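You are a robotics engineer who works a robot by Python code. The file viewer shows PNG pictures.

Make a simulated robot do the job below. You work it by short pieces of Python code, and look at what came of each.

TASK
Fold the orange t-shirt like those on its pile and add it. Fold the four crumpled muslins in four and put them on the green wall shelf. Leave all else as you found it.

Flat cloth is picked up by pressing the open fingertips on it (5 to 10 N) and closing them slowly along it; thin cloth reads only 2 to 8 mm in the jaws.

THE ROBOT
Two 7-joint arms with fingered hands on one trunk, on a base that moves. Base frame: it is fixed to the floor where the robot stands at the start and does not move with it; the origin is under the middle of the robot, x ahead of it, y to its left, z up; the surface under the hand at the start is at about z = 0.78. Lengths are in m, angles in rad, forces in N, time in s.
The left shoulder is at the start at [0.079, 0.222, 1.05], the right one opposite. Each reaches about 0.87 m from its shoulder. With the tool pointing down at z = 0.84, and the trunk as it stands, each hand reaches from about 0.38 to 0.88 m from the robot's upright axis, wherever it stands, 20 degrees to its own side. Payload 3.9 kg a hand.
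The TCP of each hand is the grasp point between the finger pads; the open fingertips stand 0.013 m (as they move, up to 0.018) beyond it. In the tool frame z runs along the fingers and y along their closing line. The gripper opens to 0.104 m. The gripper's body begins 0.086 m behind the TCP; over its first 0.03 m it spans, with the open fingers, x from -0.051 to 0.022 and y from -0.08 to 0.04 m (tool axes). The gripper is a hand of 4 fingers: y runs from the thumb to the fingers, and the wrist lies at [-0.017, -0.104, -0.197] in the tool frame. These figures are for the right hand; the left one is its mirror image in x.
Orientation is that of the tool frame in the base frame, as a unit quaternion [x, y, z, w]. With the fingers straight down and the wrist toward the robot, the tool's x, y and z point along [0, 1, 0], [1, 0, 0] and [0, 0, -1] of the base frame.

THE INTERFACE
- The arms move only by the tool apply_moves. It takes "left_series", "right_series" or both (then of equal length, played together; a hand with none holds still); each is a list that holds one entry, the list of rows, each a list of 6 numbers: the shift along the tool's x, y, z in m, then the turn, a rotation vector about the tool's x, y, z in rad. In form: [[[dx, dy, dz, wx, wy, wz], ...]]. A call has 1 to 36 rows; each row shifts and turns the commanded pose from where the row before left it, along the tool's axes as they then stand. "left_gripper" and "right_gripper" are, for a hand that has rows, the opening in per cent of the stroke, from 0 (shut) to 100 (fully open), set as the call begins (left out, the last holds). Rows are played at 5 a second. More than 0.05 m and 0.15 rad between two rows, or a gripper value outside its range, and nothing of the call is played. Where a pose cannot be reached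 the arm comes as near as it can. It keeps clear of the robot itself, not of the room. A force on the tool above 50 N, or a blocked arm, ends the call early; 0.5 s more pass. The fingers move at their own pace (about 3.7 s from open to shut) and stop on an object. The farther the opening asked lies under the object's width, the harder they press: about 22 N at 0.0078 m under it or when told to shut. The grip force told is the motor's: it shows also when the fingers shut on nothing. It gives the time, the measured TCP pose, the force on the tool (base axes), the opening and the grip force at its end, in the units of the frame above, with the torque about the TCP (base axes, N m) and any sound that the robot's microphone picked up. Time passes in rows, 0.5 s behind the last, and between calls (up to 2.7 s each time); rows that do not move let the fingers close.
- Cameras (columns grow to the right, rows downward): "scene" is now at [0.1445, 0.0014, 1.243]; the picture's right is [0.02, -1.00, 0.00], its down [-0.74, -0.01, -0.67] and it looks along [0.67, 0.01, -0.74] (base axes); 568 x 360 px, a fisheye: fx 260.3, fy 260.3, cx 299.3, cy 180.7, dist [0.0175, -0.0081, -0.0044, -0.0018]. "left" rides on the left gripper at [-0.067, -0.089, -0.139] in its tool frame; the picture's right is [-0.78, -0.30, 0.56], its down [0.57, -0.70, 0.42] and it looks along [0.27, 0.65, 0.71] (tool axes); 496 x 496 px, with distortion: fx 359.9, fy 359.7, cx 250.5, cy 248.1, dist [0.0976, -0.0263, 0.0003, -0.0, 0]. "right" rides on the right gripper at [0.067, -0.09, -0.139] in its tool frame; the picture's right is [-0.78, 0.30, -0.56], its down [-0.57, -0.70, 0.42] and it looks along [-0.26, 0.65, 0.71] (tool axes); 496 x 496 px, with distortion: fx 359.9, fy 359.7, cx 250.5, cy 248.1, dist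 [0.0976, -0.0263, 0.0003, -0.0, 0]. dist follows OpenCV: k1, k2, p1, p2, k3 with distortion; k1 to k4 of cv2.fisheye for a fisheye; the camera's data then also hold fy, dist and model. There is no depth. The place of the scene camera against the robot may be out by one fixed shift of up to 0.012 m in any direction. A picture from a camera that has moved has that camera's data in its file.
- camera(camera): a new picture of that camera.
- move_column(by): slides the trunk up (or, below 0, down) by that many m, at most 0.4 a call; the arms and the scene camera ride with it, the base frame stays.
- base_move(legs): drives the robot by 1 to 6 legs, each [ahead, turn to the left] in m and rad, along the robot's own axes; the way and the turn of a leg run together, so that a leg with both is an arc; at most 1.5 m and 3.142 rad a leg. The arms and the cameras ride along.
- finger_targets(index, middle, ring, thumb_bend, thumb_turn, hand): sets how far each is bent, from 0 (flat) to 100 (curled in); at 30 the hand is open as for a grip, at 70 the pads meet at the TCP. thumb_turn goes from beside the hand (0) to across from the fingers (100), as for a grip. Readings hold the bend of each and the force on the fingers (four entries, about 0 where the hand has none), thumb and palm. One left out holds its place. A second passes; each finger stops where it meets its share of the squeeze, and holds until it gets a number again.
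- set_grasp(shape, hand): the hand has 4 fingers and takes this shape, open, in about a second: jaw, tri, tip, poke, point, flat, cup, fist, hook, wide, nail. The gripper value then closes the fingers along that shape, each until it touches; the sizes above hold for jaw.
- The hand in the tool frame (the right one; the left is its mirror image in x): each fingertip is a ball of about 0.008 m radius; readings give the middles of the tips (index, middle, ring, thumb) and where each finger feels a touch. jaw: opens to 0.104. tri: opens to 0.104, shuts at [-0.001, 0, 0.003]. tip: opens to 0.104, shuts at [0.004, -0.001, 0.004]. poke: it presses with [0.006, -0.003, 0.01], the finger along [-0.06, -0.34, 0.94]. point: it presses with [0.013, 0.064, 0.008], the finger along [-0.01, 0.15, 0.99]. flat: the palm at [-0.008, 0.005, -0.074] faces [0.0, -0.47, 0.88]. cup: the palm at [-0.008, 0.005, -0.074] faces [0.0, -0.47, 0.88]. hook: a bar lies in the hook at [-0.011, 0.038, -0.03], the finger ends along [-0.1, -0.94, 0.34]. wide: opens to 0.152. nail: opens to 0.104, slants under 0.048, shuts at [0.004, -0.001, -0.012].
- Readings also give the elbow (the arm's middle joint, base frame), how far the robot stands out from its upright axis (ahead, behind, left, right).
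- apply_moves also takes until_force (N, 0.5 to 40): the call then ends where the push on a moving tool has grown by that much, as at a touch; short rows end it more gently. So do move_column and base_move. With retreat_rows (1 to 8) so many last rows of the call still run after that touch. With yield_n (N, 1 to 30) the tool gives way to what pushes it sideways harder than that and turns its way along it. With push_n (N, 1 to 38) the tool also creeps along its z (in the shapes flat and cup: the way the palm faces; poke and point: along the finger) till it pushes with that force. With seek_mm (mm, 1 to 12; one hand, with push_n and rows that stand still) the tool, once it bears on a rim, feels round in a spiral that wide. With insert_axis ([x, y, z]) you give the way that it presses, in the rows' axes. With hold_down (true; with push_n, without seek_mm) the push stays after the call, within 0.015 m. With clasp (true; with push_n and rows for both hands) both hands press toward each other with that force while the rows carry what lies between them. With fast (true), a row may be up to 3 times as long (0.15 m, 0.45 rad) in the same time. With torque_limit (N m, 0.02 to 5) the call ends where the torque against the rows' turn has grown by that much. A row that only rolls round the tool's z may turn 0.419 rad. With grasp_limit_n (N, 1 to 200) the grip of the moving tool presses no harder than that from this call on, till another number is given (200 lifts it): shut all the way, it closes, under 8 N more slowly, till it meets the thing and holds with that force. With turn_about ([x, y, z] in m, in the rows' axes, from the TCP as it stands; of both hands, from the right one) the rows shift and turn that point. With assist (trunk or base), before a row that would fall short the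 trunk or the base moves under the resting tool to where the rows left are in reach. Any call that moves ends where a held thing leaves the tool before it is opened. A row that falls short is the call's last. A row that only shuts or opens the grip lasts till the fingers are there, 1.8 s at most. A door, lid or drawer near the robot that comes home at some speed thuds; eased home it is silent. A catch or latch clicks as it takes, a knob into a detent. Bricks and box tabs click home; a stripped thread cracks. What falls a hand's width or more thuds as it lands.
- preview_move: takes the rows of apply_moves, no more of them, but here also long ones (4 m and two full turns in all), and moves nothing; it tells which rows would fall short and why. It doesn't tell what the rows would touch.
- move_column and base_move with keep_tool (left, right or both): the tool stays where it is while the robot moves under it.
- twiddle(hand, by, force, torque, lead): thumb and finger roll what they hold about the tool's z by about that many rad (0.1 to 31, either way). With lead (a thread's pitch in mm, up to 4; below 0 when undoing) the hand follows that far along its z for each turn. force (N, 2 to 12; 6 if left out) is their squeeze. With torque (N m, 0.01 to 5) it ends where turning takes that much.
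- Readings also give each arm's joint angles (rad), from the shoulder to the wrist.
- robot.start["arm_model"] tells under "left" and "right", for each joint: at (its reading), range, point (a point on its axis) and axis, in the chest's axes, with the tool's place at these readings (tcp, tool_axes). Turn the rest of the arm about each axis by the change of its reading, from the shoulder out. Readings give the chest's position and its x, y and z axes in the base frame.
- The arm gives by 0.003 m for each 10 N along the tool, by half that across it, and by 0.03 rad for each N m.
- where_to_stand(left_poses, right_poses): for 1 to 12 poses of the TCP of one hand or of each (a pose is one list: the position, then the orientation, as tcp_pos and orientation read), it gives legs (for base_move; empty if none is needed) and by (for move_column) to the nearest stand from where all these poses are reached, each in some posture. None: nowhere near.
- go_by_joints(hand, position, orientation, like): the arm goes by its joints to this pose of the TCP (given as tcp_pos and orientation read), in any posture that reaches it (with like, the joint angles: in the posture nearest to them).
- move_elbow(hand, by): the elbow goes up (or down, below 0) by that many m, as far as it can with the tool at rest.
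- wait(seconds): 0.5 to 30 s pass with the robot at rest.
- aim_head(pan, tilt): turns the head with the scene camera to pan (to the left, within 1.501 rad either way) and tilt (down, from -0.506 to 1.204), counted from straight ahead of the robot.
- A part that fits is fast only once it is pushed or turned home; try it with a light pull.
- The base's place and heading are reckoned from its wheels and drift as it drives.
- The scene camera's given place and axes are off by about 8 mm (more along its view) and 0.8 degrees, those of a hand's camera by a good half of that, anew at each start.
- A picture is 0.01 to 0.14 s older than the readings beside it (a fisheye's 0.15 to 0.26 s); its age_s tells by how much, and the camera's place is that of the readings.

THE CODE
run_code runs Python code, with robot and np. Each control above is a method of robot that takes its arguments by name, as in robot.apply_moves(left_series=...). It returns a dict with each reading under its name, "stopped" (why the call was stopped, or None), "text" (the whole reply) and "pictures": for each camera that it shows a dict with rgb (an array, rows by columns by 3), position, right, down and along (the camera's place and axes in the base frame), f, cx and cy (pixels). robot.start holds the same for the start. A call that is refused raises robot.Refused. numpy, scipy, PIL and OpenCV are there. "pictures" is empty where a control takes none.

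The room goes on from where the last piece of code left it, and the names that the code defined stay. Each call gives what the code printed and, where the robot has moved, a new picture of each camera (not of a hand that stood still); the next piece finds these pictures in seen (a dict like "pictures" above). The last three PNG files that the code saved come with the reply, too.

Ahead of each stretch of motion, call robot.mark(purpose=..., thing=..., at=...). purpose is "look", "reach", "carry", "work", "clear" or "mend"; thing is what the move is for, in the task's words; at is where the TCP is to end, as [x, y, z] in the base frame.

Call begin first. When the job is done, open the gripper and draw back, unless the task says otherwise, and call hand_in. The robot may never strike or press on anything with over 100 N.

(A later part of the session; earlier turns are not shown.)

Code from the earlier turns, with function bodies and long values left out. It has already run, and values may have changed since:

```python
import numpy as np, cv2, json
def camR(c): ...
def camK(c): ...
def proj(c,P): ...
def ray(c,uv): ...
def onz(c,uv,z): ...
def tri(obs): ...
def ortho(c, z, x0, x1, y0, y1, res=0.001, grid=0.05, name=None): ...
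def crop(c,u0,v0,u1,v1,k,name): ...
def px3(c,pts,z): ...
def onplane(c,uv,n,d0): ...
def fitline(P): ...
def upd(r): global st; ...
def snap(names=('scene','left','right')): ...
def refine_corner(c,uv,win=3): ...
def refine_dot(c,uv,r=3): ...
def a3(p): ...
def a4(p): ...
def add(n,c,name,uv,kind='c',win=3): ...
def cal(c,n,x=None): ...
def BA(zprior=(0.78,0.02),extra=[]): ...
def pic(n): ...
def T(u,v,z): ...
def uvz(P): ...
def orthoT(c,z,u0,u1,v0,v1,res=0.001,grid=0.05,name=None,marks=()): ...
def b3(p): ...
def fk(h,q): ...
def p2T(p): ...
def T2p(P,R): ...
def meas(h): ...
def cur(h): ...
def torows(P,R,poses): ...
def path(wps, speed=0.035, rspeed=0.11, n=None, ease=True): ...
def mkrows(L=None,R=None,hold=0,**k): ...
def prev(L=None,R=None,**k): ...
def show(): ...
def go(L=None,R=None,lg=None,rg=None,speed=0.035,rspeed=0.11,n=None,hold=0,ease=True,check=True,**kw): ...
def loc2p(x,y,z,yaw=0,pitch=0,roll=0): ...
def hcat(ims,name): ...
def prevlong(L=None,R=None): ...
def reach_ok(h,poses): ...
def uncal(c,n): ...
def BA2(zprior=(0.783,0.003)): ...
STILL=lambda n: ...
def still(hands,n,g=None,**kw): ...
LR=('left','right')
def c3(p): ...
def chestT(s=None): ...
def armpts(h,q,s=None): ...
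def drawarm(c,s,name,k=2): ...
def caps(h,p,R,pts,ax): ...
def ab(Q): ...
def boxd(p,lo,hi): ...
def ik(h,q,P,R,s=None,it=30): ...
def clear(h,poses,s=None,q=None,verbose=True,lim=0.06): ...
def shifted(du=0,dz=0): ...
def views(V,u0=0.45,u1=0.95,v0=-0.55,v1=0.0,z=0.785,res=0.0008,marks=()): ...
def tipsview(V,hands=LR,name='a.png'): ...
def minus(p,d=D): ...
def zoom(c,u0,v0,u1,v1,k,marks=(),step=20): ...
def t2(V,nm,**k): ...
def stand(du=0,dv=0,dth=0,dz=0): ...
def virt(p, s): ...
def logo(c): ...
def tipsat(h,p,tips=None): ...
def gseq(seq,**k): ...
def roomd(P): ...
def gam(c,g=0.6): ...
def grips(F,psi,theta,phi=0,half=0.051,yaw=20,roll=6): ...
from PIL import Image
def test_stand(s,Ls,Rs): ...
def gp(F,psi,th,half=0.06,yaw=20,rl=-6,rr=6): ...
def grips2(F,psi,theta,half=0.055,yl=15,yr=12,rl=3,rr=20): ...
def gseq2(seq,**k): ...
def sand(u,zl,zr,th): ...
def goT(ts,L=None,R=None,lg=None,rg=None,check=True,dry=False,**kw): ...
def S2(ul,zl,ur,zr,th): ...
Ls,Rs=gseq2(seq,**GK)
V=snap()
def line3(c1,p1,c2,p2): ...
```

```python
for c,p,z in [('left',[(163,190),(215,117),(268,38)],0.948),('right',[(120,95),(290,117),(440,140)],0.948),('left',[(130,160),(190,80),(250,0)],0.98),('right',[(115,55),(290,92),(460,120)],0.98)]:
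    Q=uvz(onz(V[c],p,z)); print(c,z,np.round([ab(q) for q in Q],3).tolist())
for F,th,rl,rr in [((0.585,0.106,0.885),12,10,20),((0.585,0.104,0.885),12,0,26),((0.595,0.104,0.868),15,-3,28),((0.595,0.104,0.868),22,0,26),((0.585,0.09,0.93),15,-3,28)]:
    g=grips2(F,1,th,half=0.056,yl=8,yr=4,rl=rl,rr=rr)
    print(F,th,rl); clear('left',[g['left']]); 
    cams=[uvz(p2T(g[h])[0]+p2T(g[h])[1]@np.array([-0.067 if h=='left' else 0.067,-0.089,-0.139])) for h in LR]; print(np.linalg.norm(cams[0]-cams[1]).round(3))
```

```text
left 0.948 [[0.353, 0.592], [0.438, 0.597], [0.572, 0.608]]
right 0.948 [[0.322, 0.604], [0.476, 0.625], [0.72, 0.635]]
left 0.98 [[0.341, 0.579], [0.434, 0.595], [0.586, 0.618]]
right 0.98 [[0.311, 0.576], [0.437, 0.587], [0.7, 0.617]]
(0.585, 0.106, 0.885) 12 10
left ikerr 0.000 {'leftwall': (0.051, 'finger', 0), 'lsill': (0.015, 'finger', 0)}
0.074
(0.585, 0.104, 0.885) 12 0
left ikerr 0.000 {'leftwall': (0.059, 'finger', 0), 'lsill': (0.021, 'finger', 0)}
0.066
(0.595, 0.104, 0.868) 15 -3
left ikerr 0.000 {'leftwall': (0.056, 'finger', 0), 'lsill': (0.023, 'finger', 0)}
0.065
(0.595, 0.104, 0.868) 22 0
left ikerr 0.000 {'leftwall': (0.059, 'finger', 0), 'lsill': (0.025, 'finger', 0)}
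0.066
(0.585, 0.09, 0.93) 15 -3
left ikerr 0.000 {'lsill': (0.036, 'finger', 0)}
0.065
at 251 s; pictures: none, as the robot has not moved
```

```python
g1=grips2((0.580,0.106,0.890),1,13,half=0.056,yl=7,yr=4,rl=4,rr=24)
g2=grips2((0.596,0.104,0.866),1,15,half=0.056,yl=8,yr=4,rl=0,rr=26)
r=go(L=[g1['left'],g2['left']],R=[g1['right'],g2['right']],speed=0.018); show()
V=snap()
hcat([Image.fromarray(V['left']['rgb']).resize((744,744)),Image.fromarray(V['right']['rgb']).resize((744,744))],'a.png')
zoom(V['scene'],140,90,320,260,5.5).save('b.png')
```

```text
left [ 0.5954  0.1598  0.8662 -7.0681 15.2435  2.2123] F [0.1, -0.8, 0.1] open 0.0006 grip 22.3 ff [0.0, 0.1, 0.1, 0.0, 0.0, 0.1] elb [0.128 0.252 1.16 ] q [0.915, 1.232, -1.41, 1.662, 0.377, -0.288, 1.138]
right [ 0.5966  0.0476  0.866   4.6255 16.4079 24.6781] F [0.2, 0.7, 0.1] open 0.003 grip 22.1 ff [0.0, 0.0, 0.1, 0.1, 0.0, 0.1] elb [ 0.355 -0.393  0.999] q [0.757, 0.185, -1.121, 1.337, -0.202, -1.011, 1.775]
clock 255.5 chest [0.1064, -0.2345, 1.1999] base [0.1064, -0.2355, 0.636]
at 256 s; pictures: scene, right, left, a.png, b.png
```

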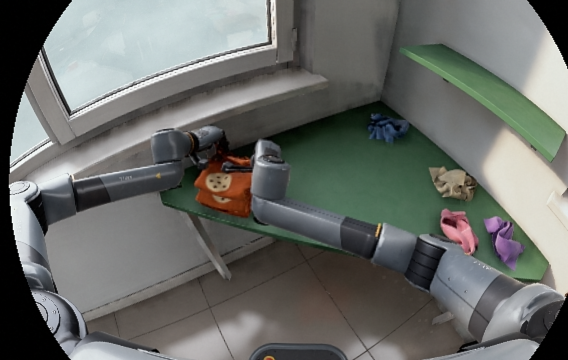

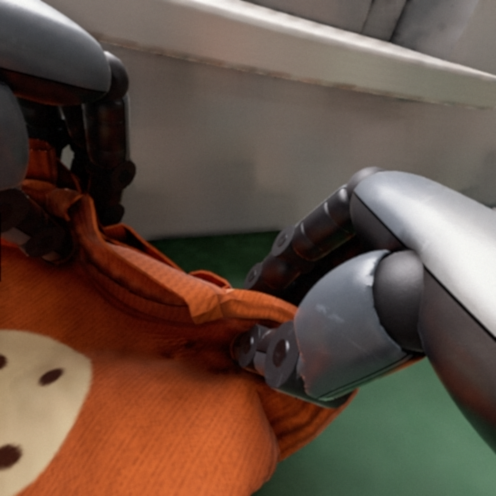

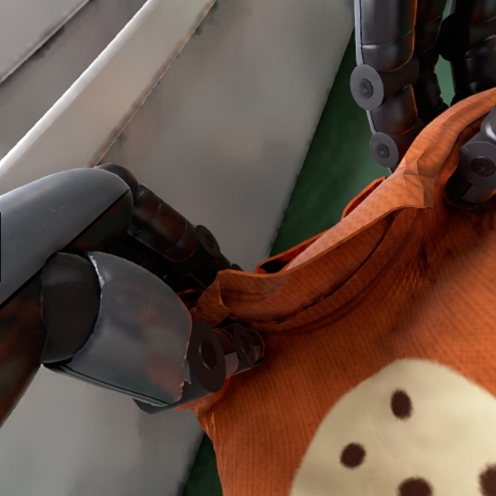

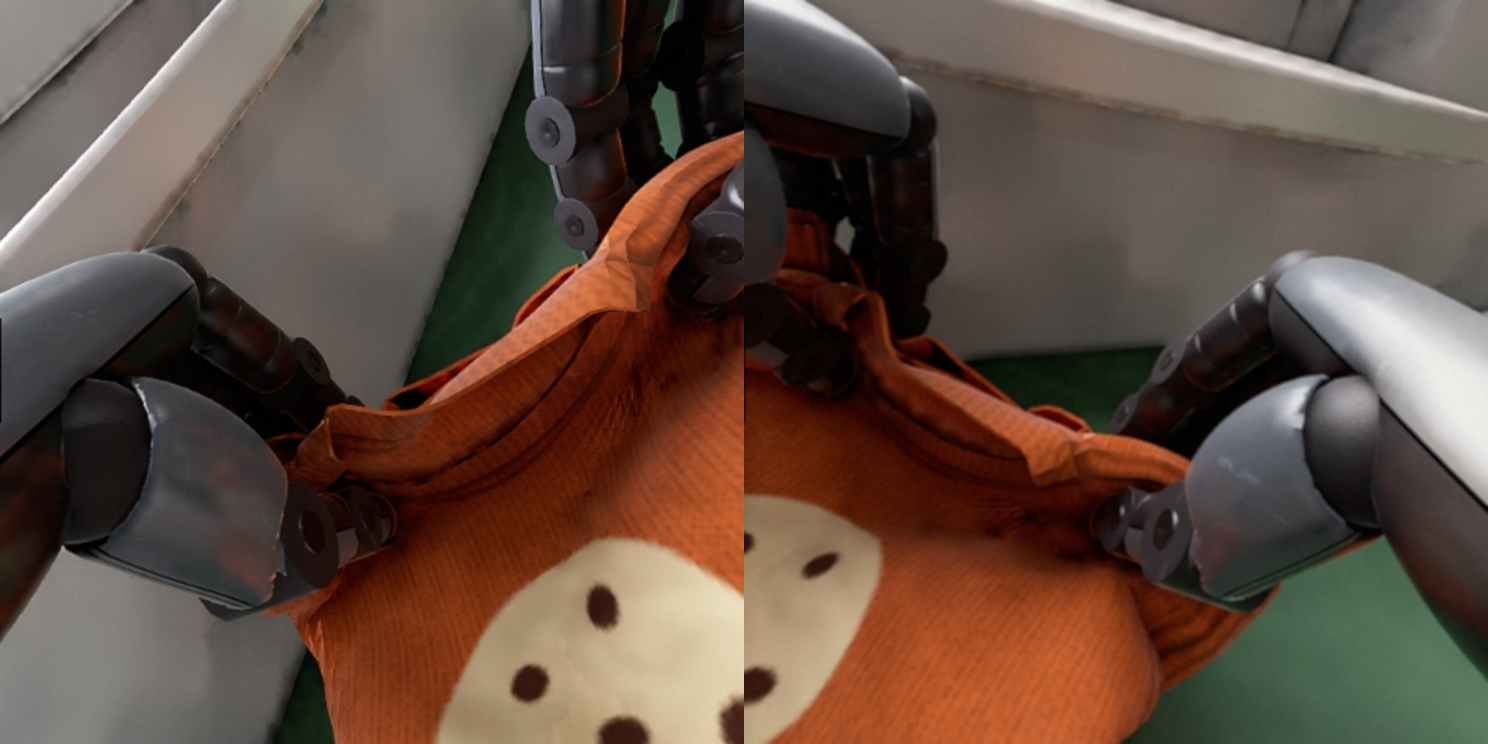

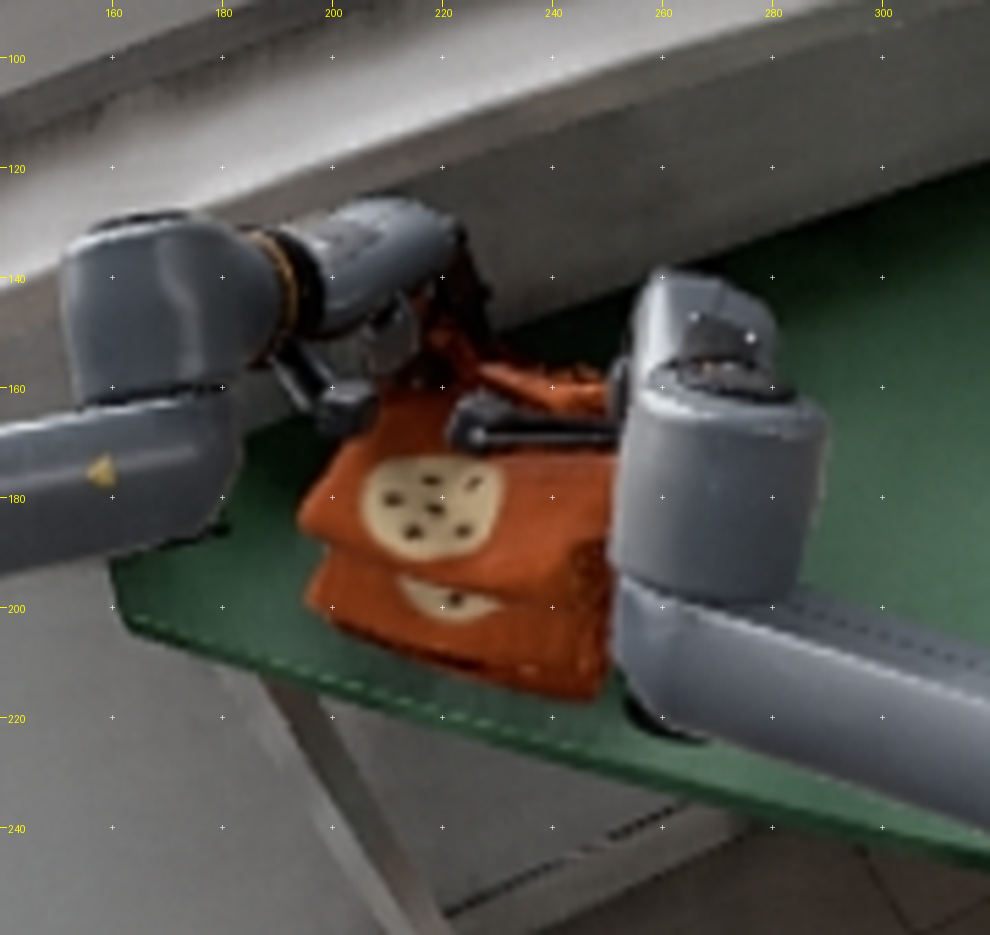

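```python
for n,a,b,c in [('UL',(353,455),(-2,362),(218,177)),('UR',(401,404),(51,377),(225.8,177.3)),('C',(415,491),None,(218.6,182.2)),('R',(492,477),(7,456),(223.6,186))]:
    k=dict(left=a,scene=c)
    if b: k['right']=b
    t2(V,n,**k)
for z in (0.822,0.83,0.84,0.85,0.86):
    print(z,np.round(uvz(onz(V['scene'],[(194,184),(203,188),(215,194),(228,197),(240,200),(249,200),(214.7,186.3),(222.5,198.5)],z))[:,:2],3).tolist())
```

```text
UL [0.5344 0.1389 0.8461] [[np.float64(-3.9), np.float64(-9.9)], [np.float64(-0.5), np.float64(0.2)], [np.float64(-2.5), np.float64(5.3)]]
UR [0.5378 0.1152 0.8482] [[np.float64(-5.3), np.float64(-8.8)], [np.float64(-0.8), np.float64(0.4)], [np.float64(1.2), np.float64(4.6)]]
C [0.5137 0.1244 0.8513] [[np.float64(-0.3), np.float64(-7.4)], [np.float64(-0.5), np.float64(0.3)]]
R [0.5092 0.1063 0.8479] [[np.float64(-5.1), np.float64(-6.9)], [np.float64(-0.4), np.float64(0.0)], [np.float64(-0.5), np.float64(5.0)]]
0.822 [[0.506, 0.213], [0.501, 0.177], [0.493, 0.131], [0.495, 0.09], [0.496, 0.053], [0.504, 0.029], [0.518, 0.146], [0.486, 0.103]]
0.83 [[0.501, 0.207], [0.496, 0.172], [0.488, 0.126], [0.49, 0.086], [0.492, 0.049], [0.499, 0.026], [0.512, 0.141], [0.481, 0.098]]
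0.84 [[0.494, 0.199], [0.49, 0.165], [0.482, 0.12], [0.484, 0.081], [0.485, 0.045], [0.493, 0.022], [0.506, 0.134], [0.475, 0.093]]
0.85 [[0.488, 0.192], [0.484, 0.158], [0.476, 0.114], [0.478, 0.075], [0.479, 0.04], [0.487, 0.017], [0.5, 0.128], [0.469, 0.087]]
0.86 [[0.482, 0.184], [0.478, 0.151], [0.47, 0.108], [0.472, 0.07], [0.473, 0.035], [0.48, 0.013], [0.493, 0.122], [0.463, 0.082]]
at 256 s; pictures: none, as the robot has not moved
```

```python
robot.mark(purpose='mend',thing='orange t-shirt',at=list(T(0.563,0.158,0.868)))
def G2(F,th,rl,rr): return grips2(F,1,th,half=0.056,yl=7,yr=4,rl=rl,rr=rr)
gs=[G2((0.572,0.104,0.915),14,5,23),G2((0.525,0.103,0.972),16,9,20),G2((0.475,0.102,0.992),18,10,20),G2((0.456,0.102,0.984),18,10,20),G2((0.461,0.102,0.964),15,10,20),G2((0.503,0.102,0.944),10,10,20),G2((0.540,0.103,0.912),6,8,21)]
Ls=[g['left'] for g in gs];Rs=[g['right'] for g in gs]
out=prev(L=Ls,R=Rs,speed=0.02); clear('left',out['left']);clear('right',out['right'])
r=go(L=Ls,R=Rs,speed=0.02); show()
V=snap()
zoom(V['scene'],140,90,320,260,5.5).save('b.png')
```

```text
18 rows: ['every row is in reach']
left ikerr 0.000 {'leftwall': (0.055, 'finger', 0), 'lsill': (0.019, 'finger', 1)}
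right ikerr 0.000 {}
left [ 0.5391  0.1592  0.9119 -6.2397  6.921  -7.4202] F [0.4, -1.1, 0.2] open 0.0006 grip 21.8 ff [0.1, 0.0, 0.1, 0.0, 0.0, 0.1] elb [0.107 0.259 1.251] q [1.326, 1.461, -1.77, 1.908, 1.122, -0.26, 0.737]
right [ 0.5418  0.0471  0.9119  5.1472  7.5572 20.6435] F [-0.3, 0.8, -0.2] open 0.0029 grip 22.3 ff [0.0, 0.1, 0.0, 0.0, 0.1, 0.0] elb [ 0.365 -0.387  1.011] q [0.813, 0.183, -1.093, 1.567, 0.038, -1.326, 1.656]
clock 259.8 chest [0.1065, -0.2343, 1.1997] base [0.1064, -0.2355, 0.636]
at 260 s; pictures: scene, right, left, b.png
```

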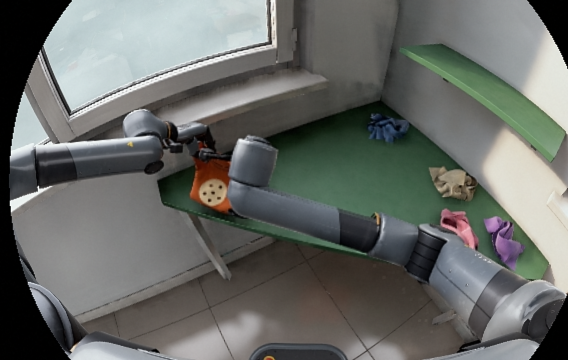

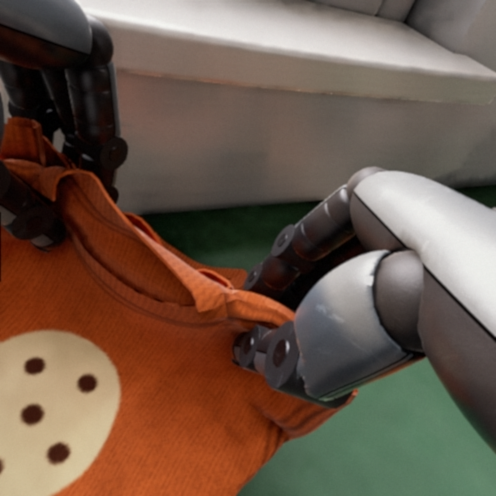

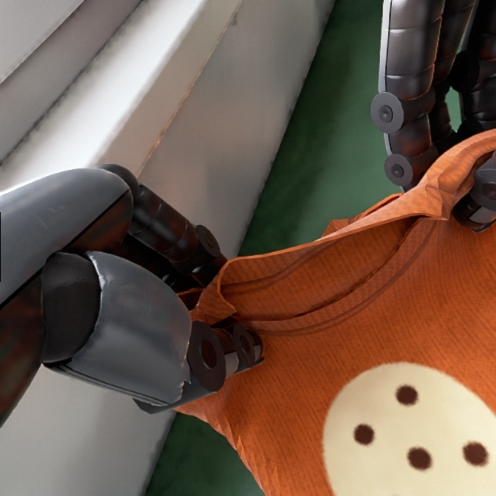

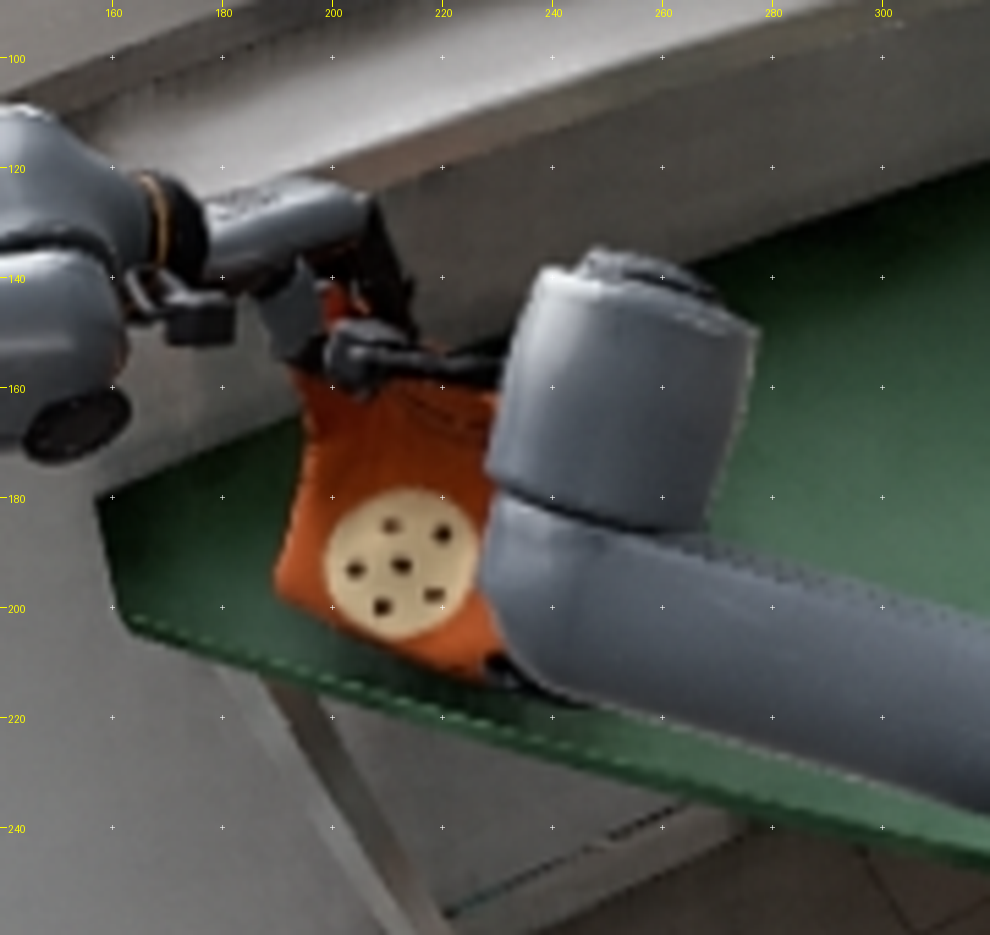

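```python
for n,a,b,c in [('UL',(364,434),(35,366),(210.7,185)),('UR',(407,395),(87,383),(220,186.6)),('C',(419,458),(32,413),(212.6,192.3)),('R',(476,453),(58,453),(218.5,197.6))]:
    t2(V,n,left=a,right=b,scene=c)
for z in (0.82,0.83,0.84):
    print(z,np.round(uvz(onz(V['scene'],[(189.5,197),(200,203),(212,208),(226,212.5),(209,200)],z))[:,:2],3).tolist())
for F,th,rl,rr in [((0.575,0.103,0.868),0,4,24),((0.585,0.103,0.86),-8,0,26),((0.59,0.103,0.86),0,0,26)]:
    g=G2(F,th,rl,rr); print(F,th); prevlong([g['left']],[g['right']]); clear('left',[g['left']])
```

```text
UL [0.4928 0.1368 0.8604] [[np.float64(-4.0), np.float64(-5.9)], [np.float64(0.8), np.float64(5.9)], [np.float64(-0.8), np.float64(-0.1)]]
UR [0.4982 0.1107 0.8568] [[np.float64(-5.3), np.float64(-4.9)], [np.float64(1.6), np.float64(6.2)], [np.float64(-0.8), np.float64(-0.0)]]
C [0.4762 0.1228 0.8549] [[np.float64(-5.8), np.float64(-5.5)], [np.float64(1.3), np.float64(7.7)], [np.float64(-0.7), np.float64(-0.2)]]
R [0.4694 0.1024 0.8481] [[np.float64(-6.7), np.float64(-4.9)], [np.float64(2.1), np.float64(7.5)], [np.float64(-0.7), np.float64(-0.2)]]
0.82 [[0.46, 0.202], [0.452, 0.16], [0.449, 0.118], [0.448, 0.073], [0.47, 0.139]]
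0.83 [[0.455, 0.194], [0.447, 0.153], [0.443, 0.112], [0.443, 0.068], [0.464, 0.133]]
0.84 [[0.449, 0.187], [0.442, 0.147], [0.438, 0.106], [0.438, 0.063], [0.459, 0.127]]
(0.575, 0.103, 0.868) 0
['every row is in reach']
left ikerr 0.000 {'leftwall': (0.055, 'knuckle', 0), 'lsill': (0.017, 'knuckle', 0)}
(0.585, 0.103, 0.86) -8
['every row is in reach']
left ikerr 0.000 {'leftwall': (0.043, 'knuckle', 0), 'lsill': (0.005, 'knuckle', 0)}
(0.59, 0.103, 0.86) 0
['every row is in reach']
left ikerr 0.000 {'leftwall': (0.048, 'finger', 0), 'lsill': (0.011, 'knuckle', 0)}
at 260 s; pictures: scene
```

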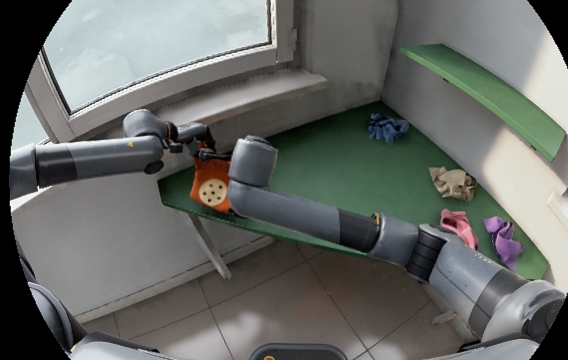

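```python
robot.mark(purpose='carry',thing='orange t-shirt',at=list(T(0.572,0.158,0.868)))
gs=[G2((0.559,0.103,0.890),3,5,23),G2((0.573,0.103,0.868),0,2,25)]
r=go(L=[g['left'] for g in gs],R=[g['right'] for g in gs],speed=0.018); show()
V=snap()
hcat([Image.fromarray(V['left']['rgb']).resize((744,744)),Image.fromarray(V['right']['rgb']).resize((744,744))],'a.png')
zoom(V['scene'],140,90,320,260,5.5).save('b.png')
```

```text
left [ 0.5722  0.1592  0.8681 -5.9243  0.0026 -1.8787] F [0.1, -1.4, 0.1] open 0.0006 grip 22.6 ff [0.1, 0.0, 0.1, 0.1, 0.1, 0.0] elb [0.165 0.241 1.233] q [1.354, 1.241, -1.817, 1.71, 1.14, -0.379, 0.733]
right [ 0.5736  0.0468  0.8687  4.1392  1.4834 24.9299] F [0.1, 1.2, 0.4] open 0.0029 grip 21.8 ff [0.0, 0.0, 0.1, 0.1, 0.1, 0.0] elb [ 0.361 -0.388  1.006] q [0.784, 0.176, -1.042, 1.414, 0.119, -1.138, 1.648]
clock 261.4 chest [0.1064, -0.2342, 1.2002] base [0.1064, -0.2355, 0.636]
at 262 s; pictures: scene, right, left, a.png, b.png
```

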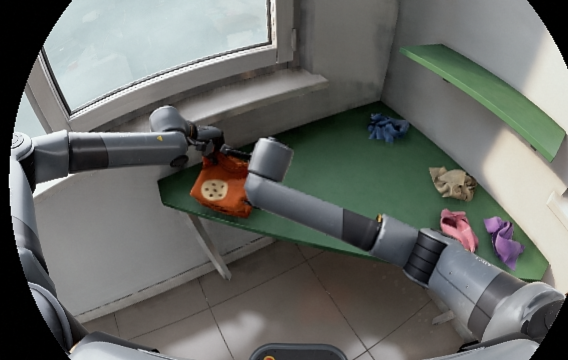

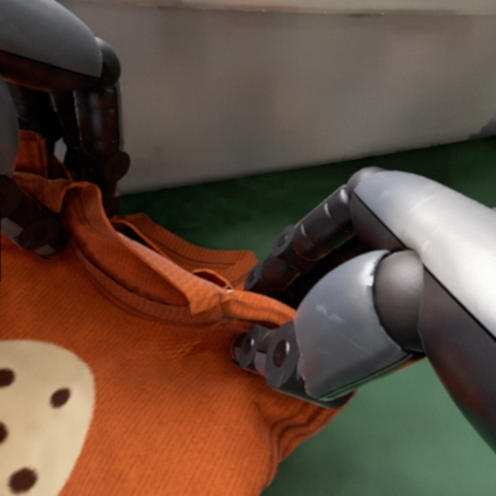

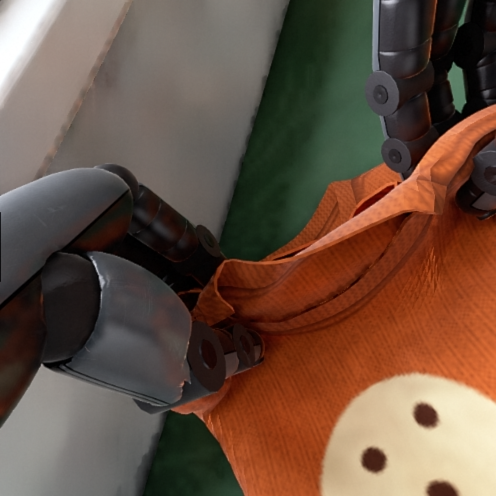

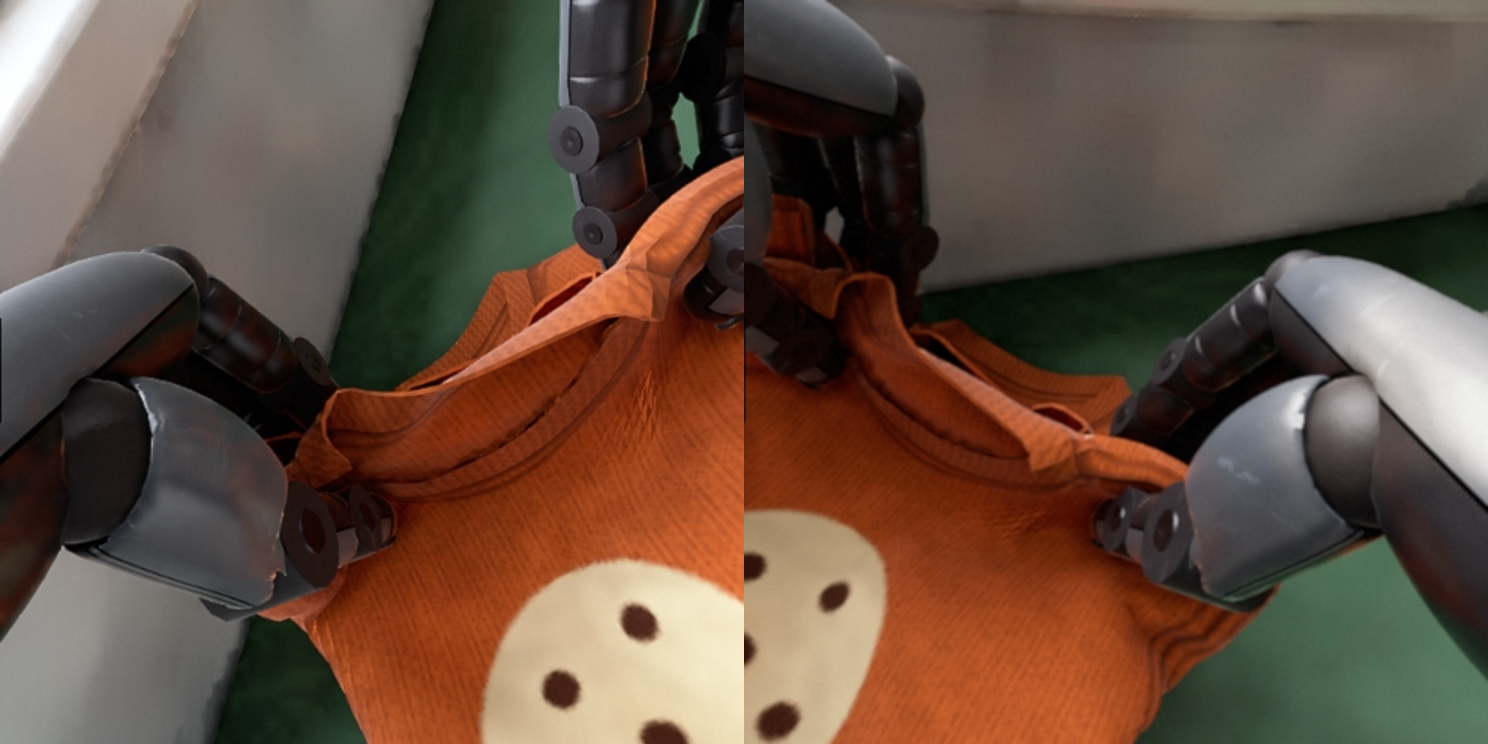

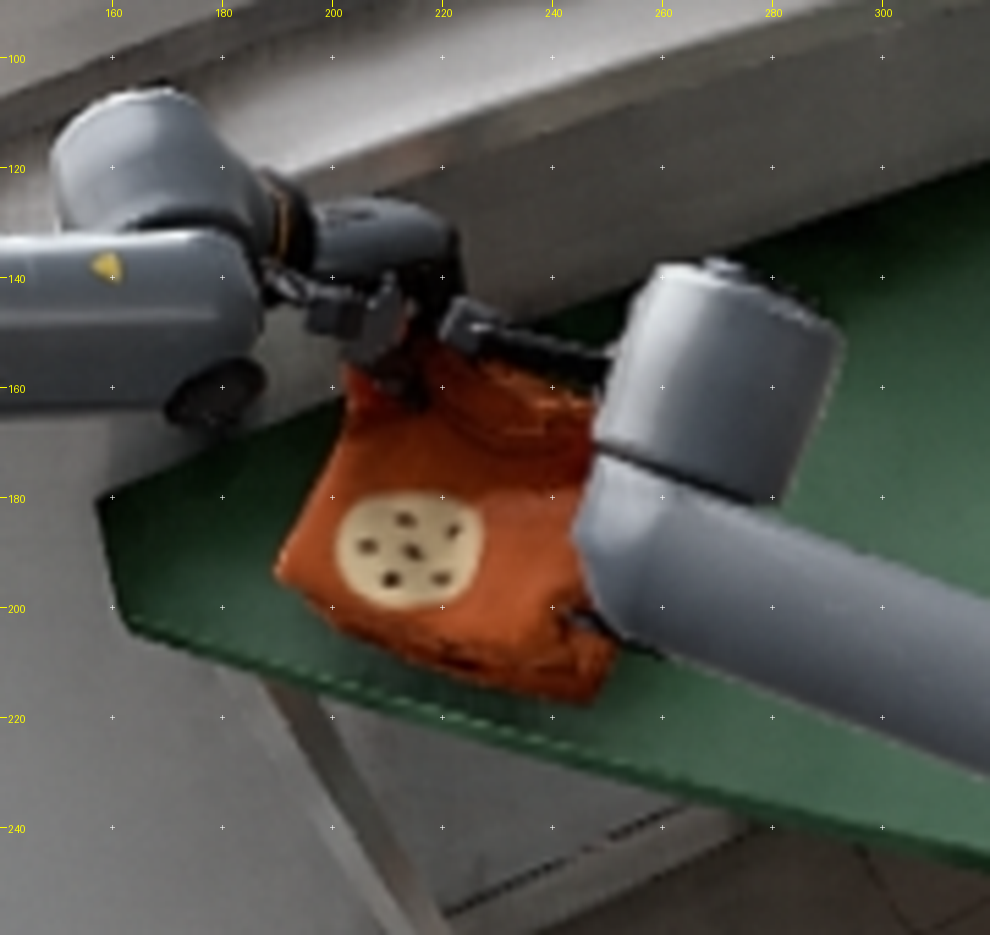

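```python
robot.mark(purpose='clear',thing='orange t-shirt',at=list(T(0.575,0.145,0.935)))
Lw=[[0.574,0.158,0.872,-7,4,-1],[0.576,0.155,0.89,-8,8,0],[0.578,0.146,0.932,-10,12,2]]
Rw=[[0.587,0.047,0.869,4,0,25],[0.603,0.046,0.878,4,0,25],[0.628,0.040,0.905,4,2,24]]
out=goT([0.8,1.4,2.2],L=Lw,R=Rw,dry=True); clear('left',out['left']);clear('right',out['right'])
r=goT([0.8,1.4,2.2],L=Lw,R=Rw,lg=24,rg=42); show()
V=snap()
hcat([Image.fromarray(V['left']['rgb']).resize((744,744)),Image.fromarray(V['right']['rgb']).resize((744,744))],'a.png')
zoom(V['scene'],140,90,320,260,5.5).save('b.png')
```

```text
['every row is in reach']
left ikerr 0.000 {'leftwall': (0.059, 'finger', 0), 'lsill': (0.021, 'knuckle', 0)}
right ikerr 0.000 {}
left [ 0.5771  0.1455  0.9326 -9.8911 12.0006  1.8961] F [0.1, -0.1, 0.3] open 0.0264 grip 0.1 ff [0.0, 0.0, 0.1, 0.0, 0.0, 0.0] elb [0.12  0.258 1.23 ] q [1.213, 1.391, -1.613, 1.874, 0.723, -0.342, 0.951]
right [ 0.6277  0.0402  0.9055  4.1176  1.9198 24.2494] F [0.2, 0.1, -0.1] open 0.0442 grip 0.1 ff [0.1, 0.0, 0.0, 0.1, 0.0, 0.1] elb [ 0.384 -0.38   1.034] q [0.897, 0.199, -0.972, 1.332, 0.246, -1.121, 1.548]
clock 264.4 chest [0.1062, -0.2345, 1.1999] base [0.1064, -0.2355, 0.636]
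at 264 s; pictures: scene, right, left, a.png, b.png
```

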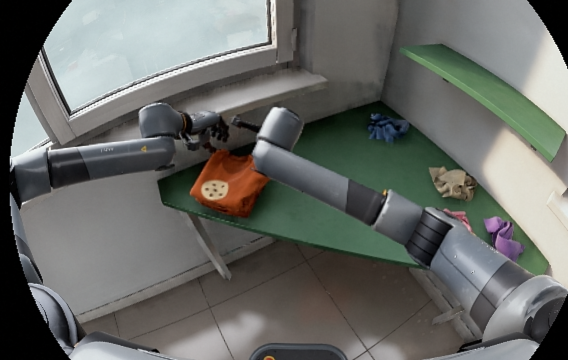

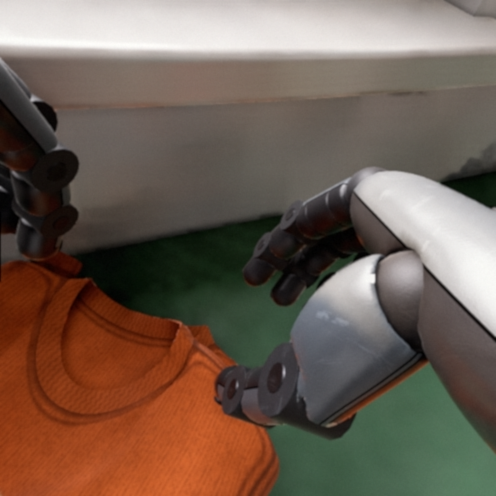

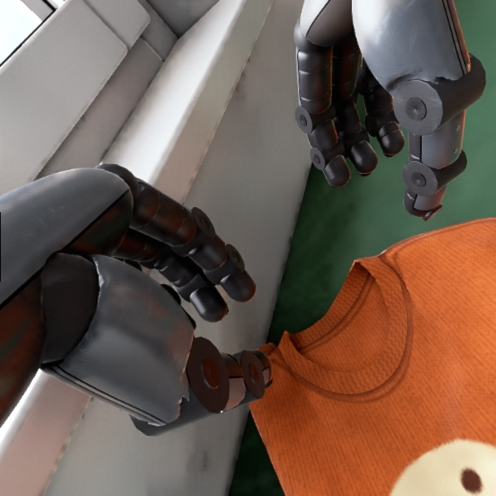

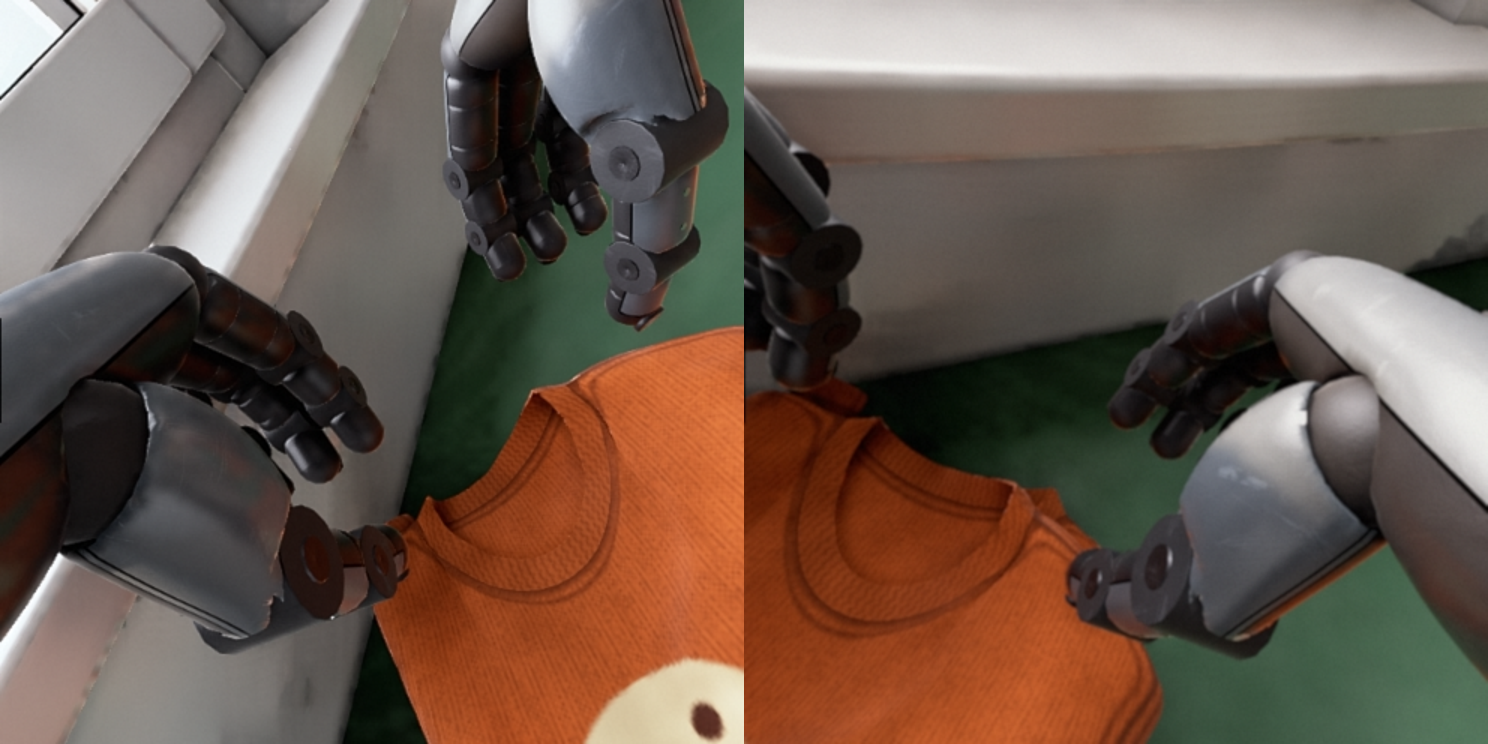

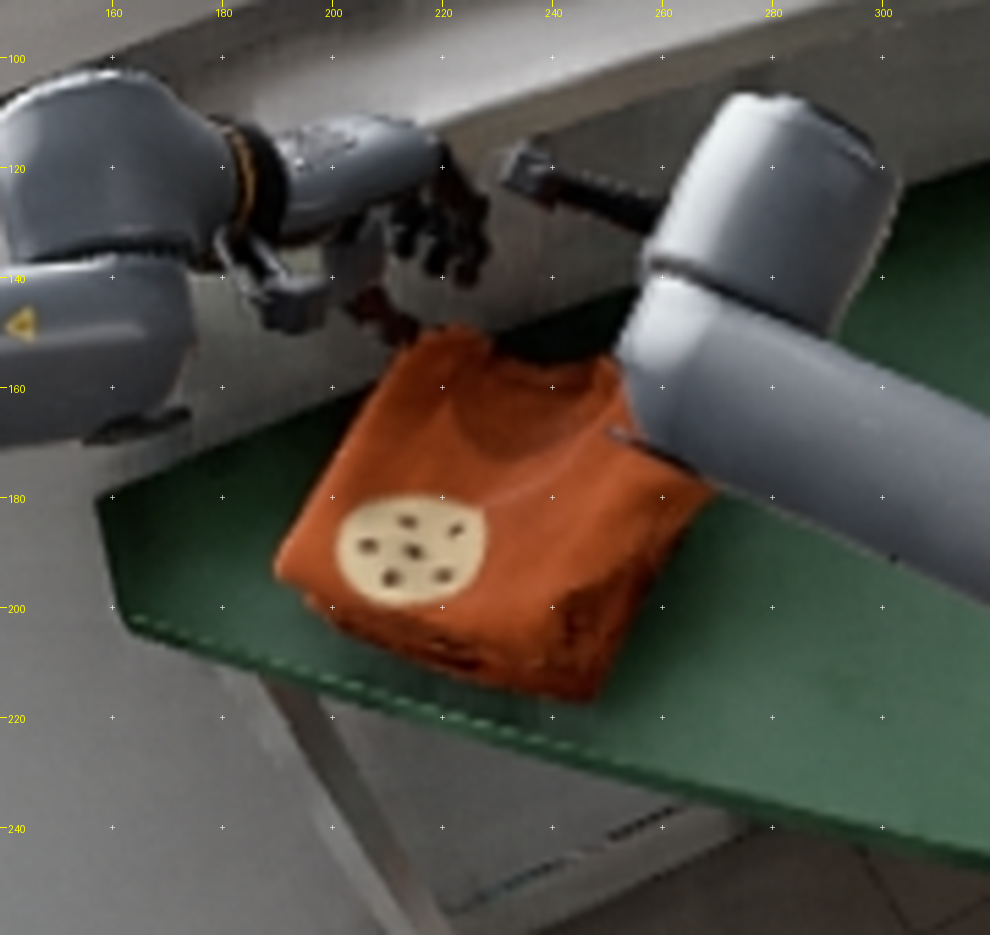

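```python
robot.mark(purpose='clear',thing='orange t-shirt',at=list(T(0.58,-0.20,0.90)))
Rw=[[0.62,-0.03,0.925,15,8,15],[0.57,-0.20,0.90,45,20,0]]
out=prev(R=Rw); clear('right',out['right'])
r=go(R=Rw); show()
V=snap()
hcat([zoom(V['left'],220,200,496,496,2.4),zoom(V['right'],0,0,300,300,2.4)],'a.png')
zoom(V['scene'],170,120,300,240,7).save('b.png')
orthoT(V['scene'],0.842,0.40,0.72,-0.05,0.27,0.0004,name='c.png')
```

```text
10 rows: ['every row is in reach']
right ikerr 0.000 {}
left [ 0.5775  0.1457  0.9321 -9.8818 11.9129  1.8217] F [0.0, 0.3, 0.2] open 0.0264 grip 0.0 ff [0.0, 0.0, 0.1, 0.0, 0.0, 0.1] elb [0.12  0.258 1.23 ] q [1.215, 1.389, -1.614, 1.873, 0.726, -0.339, 0.948]
right [ 0.5696 -0.2001  0.8989 45.3509 20.1522 -0.0703] F [0.4, 0.2, -0.5] open 0.0442 grip 0.1 ff [0.0, 0.0, 0.1, 0.0, 0.1, 0.0] elb [ 0.323 -0.647  1.072] q [0.442, 1.086, -0.967, 2.147, 0.141, -0.661, 1.011]
clock 266.9 chest [0.1064, -0.2344, 1.1999] base [0.1065, -0.2355, 0.636]
at 267 s; pictures: scene, right, a.png, b.png, c.png
```

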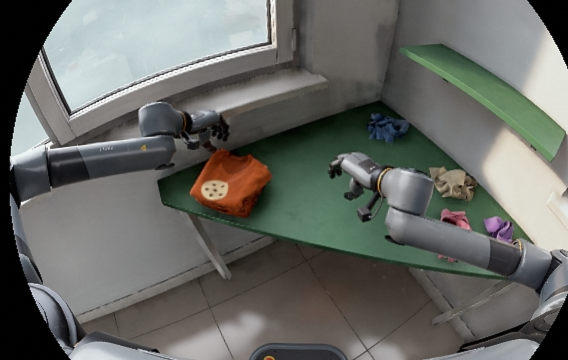

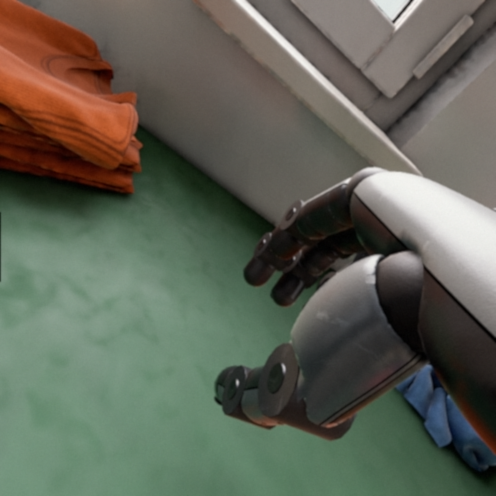

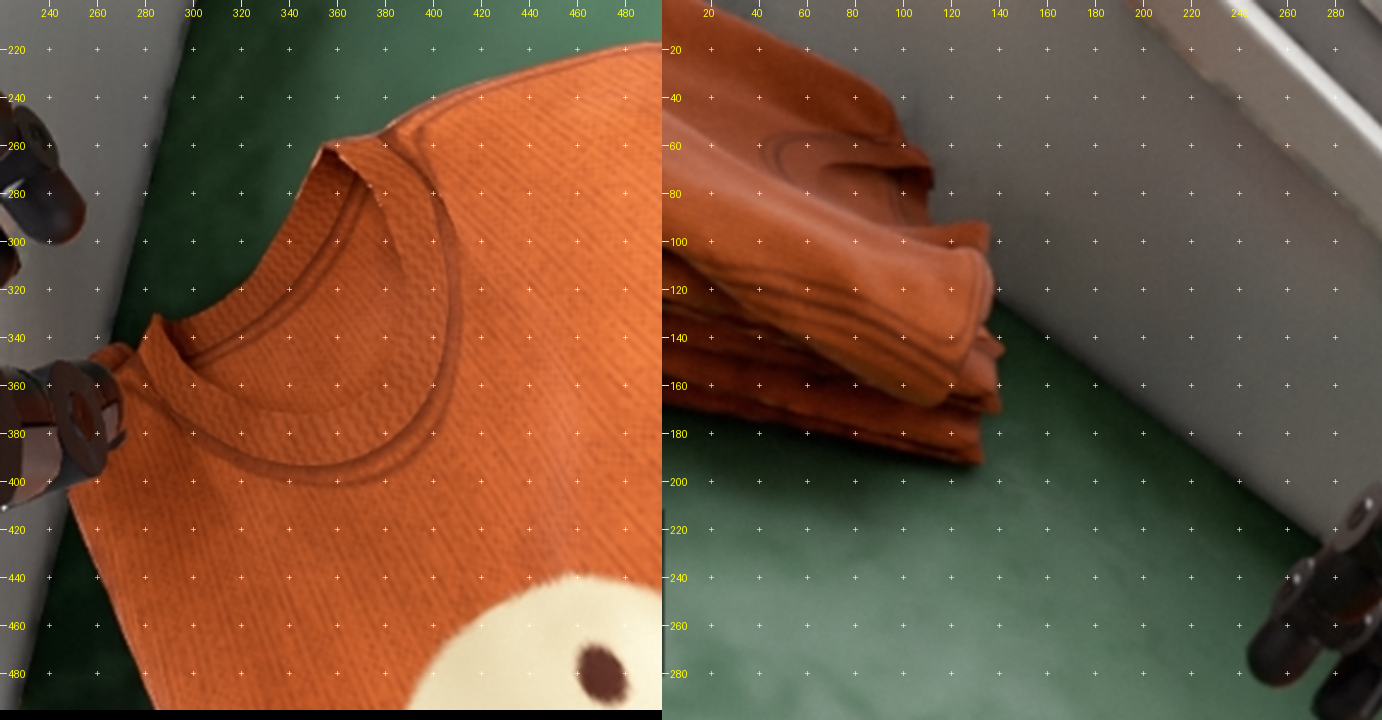

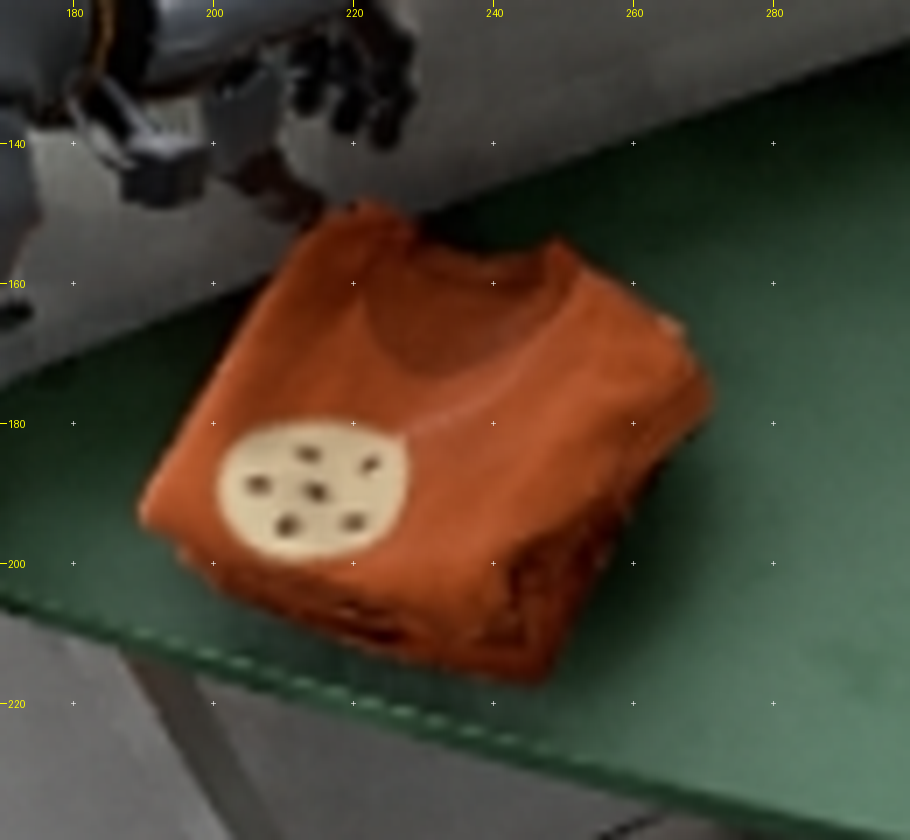

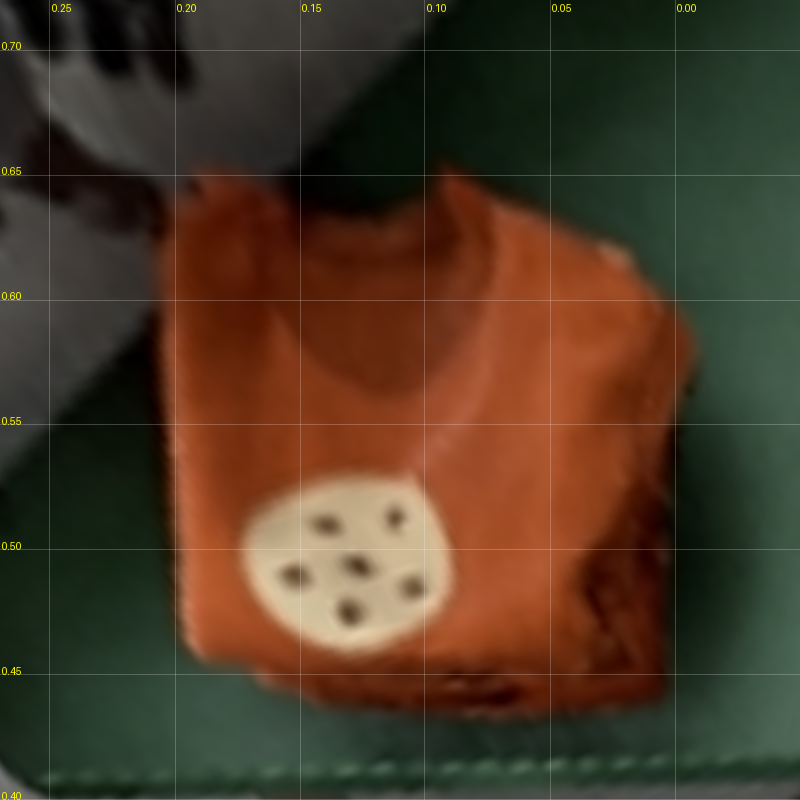

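```python
t2(V,'ear tip',right=(113,168),scene=(271,177))
t2(V,'ear tip b',right=(125,155),scene=(270,173))
t2(V,'shoulder',right=(133,108),scene=(265,165))
t2(V,'collar R tip',right=(135,93),scene=(249,153.5),left=(354,260))
t2(V,'collar L tip',right=(112,72),left=(285,331))
t2(V,'pile corner',right=(132,191),scene=(268,178))
print(np.round(uvz(onz(V['right'],[(132,191),(0,168)],0.782)),3))
for z in (0.81,0.82,0.83): print(z,np.round(uvz(onz(V['right'],[(113,168),(60,137),(10,105)],z)),3).tolist(), np.round(uvz(onz(V['scene'],[(271,177),(258,189),(244,199)],z)),3).tolist())
for z in (0.84,0.85,0.86): print(z,np.round(uvz(onz(V['left'],[(248,404),(284,494),(270,343),(495,218)],z)),3).tolist(), np.round(uvz(onz(V['scene'],[(215,150),(204,166),(190,193)],z)),3).tolist())
```

```text
ear tip [ 0.591  -0.0036  0.833 ] [[np.float64(-0.3), np.float64(-0.1)], [np.float64(0.1), np.float64(-0.1)]]
ear tip b [ 0.5951 -0.0006  0.8464] [[np.float64(-1.9), np.float64(0.0)], [np.float64(0.3), np.float64(-0.5)]]
shoulder [0.5861 0.0075 0.885 ] [[np.float64(-1.4), np.float64(-0.1)], [np.float64(0.2), np.float64(-0.3)]]
collar R tip [0.6273 0.0784 0.8663] [[np.float64(-0.6), np.float64(0.5)], [np.float64(-0.4), np.float64(0.7)], [np.float64(-2.7), np.float64(-4.1)]]
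collar L tip [0.6376 0.1509 0.8456] [[np.float64(-2.1), np.float64(0.2)], [np.float64(-1.6), np.float64(-2.6)]]
pile corner [0.6295 0.0193 0.7909] [[np.float64(-10.2), np.float64(0.5)], [np.float64(1.5), np.float64(-2.8)]]
[[0.652 0.034 0.782]
 [0.531 0.03  0.782]]
0.81 [[0.614, 0.029, 0.81], [0.573, 0.055, 0.81], [0.54, 0.081, 0.81]] [[0.609, 0.005, 0.81], [0.555, 0.025, 0.81], [0.511, 0.049, 0.81]]
0.82 [[0.604, 0.015, 0.82], [0.565, 0.04, 0.82], [0.534, 0.064, 0.82]] [[0.601, 0.001, 0.82], [0.548, 0.021, 0.82], [0.504, 0.045, 0.82]]
0.83 [[0.594, 0.001, 0.83], [0.557, 0.024, 0.83], [0.528, 0.047, 0.83]] [[0.593, -0.002, 0.83], [0.541, 0.017, 0.83], [0.498, 0.04, 0.83]]
0.84 [[0.612, 0.203, 0.84], [0.551, 0.2, 0.84], [0.641, 0.168, 0.84], [0.6, 0.003, 0.84]] [[0.639, 0.208, 0.84], [0.566, 0.206, 0.84], [0.462, 0.193, 0.84]]
0.85 [[0.604, 0.198, 0.85], [0.546, 0.194, 0.85], [0.632, 0.164, 0.85], [0.593, 0.007, 0.85]] [[0.63, 0.2, 0.85], [0.559, 0.199, 0.85], [0.457, 0.186, 0.85]]
0.86 [[0.597, 0.192, 0.86], [0.542, 0.189, 0.86], [0.623, 0.16, 0.86], [0.586, 0.011, 0.86]] [[0.621, 0.192, 0.86], [0.551, 0.191, 0.86], [0.451, 0.179, 0.86]]
at 267 s; pictures: none, as the robot has not moved
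```

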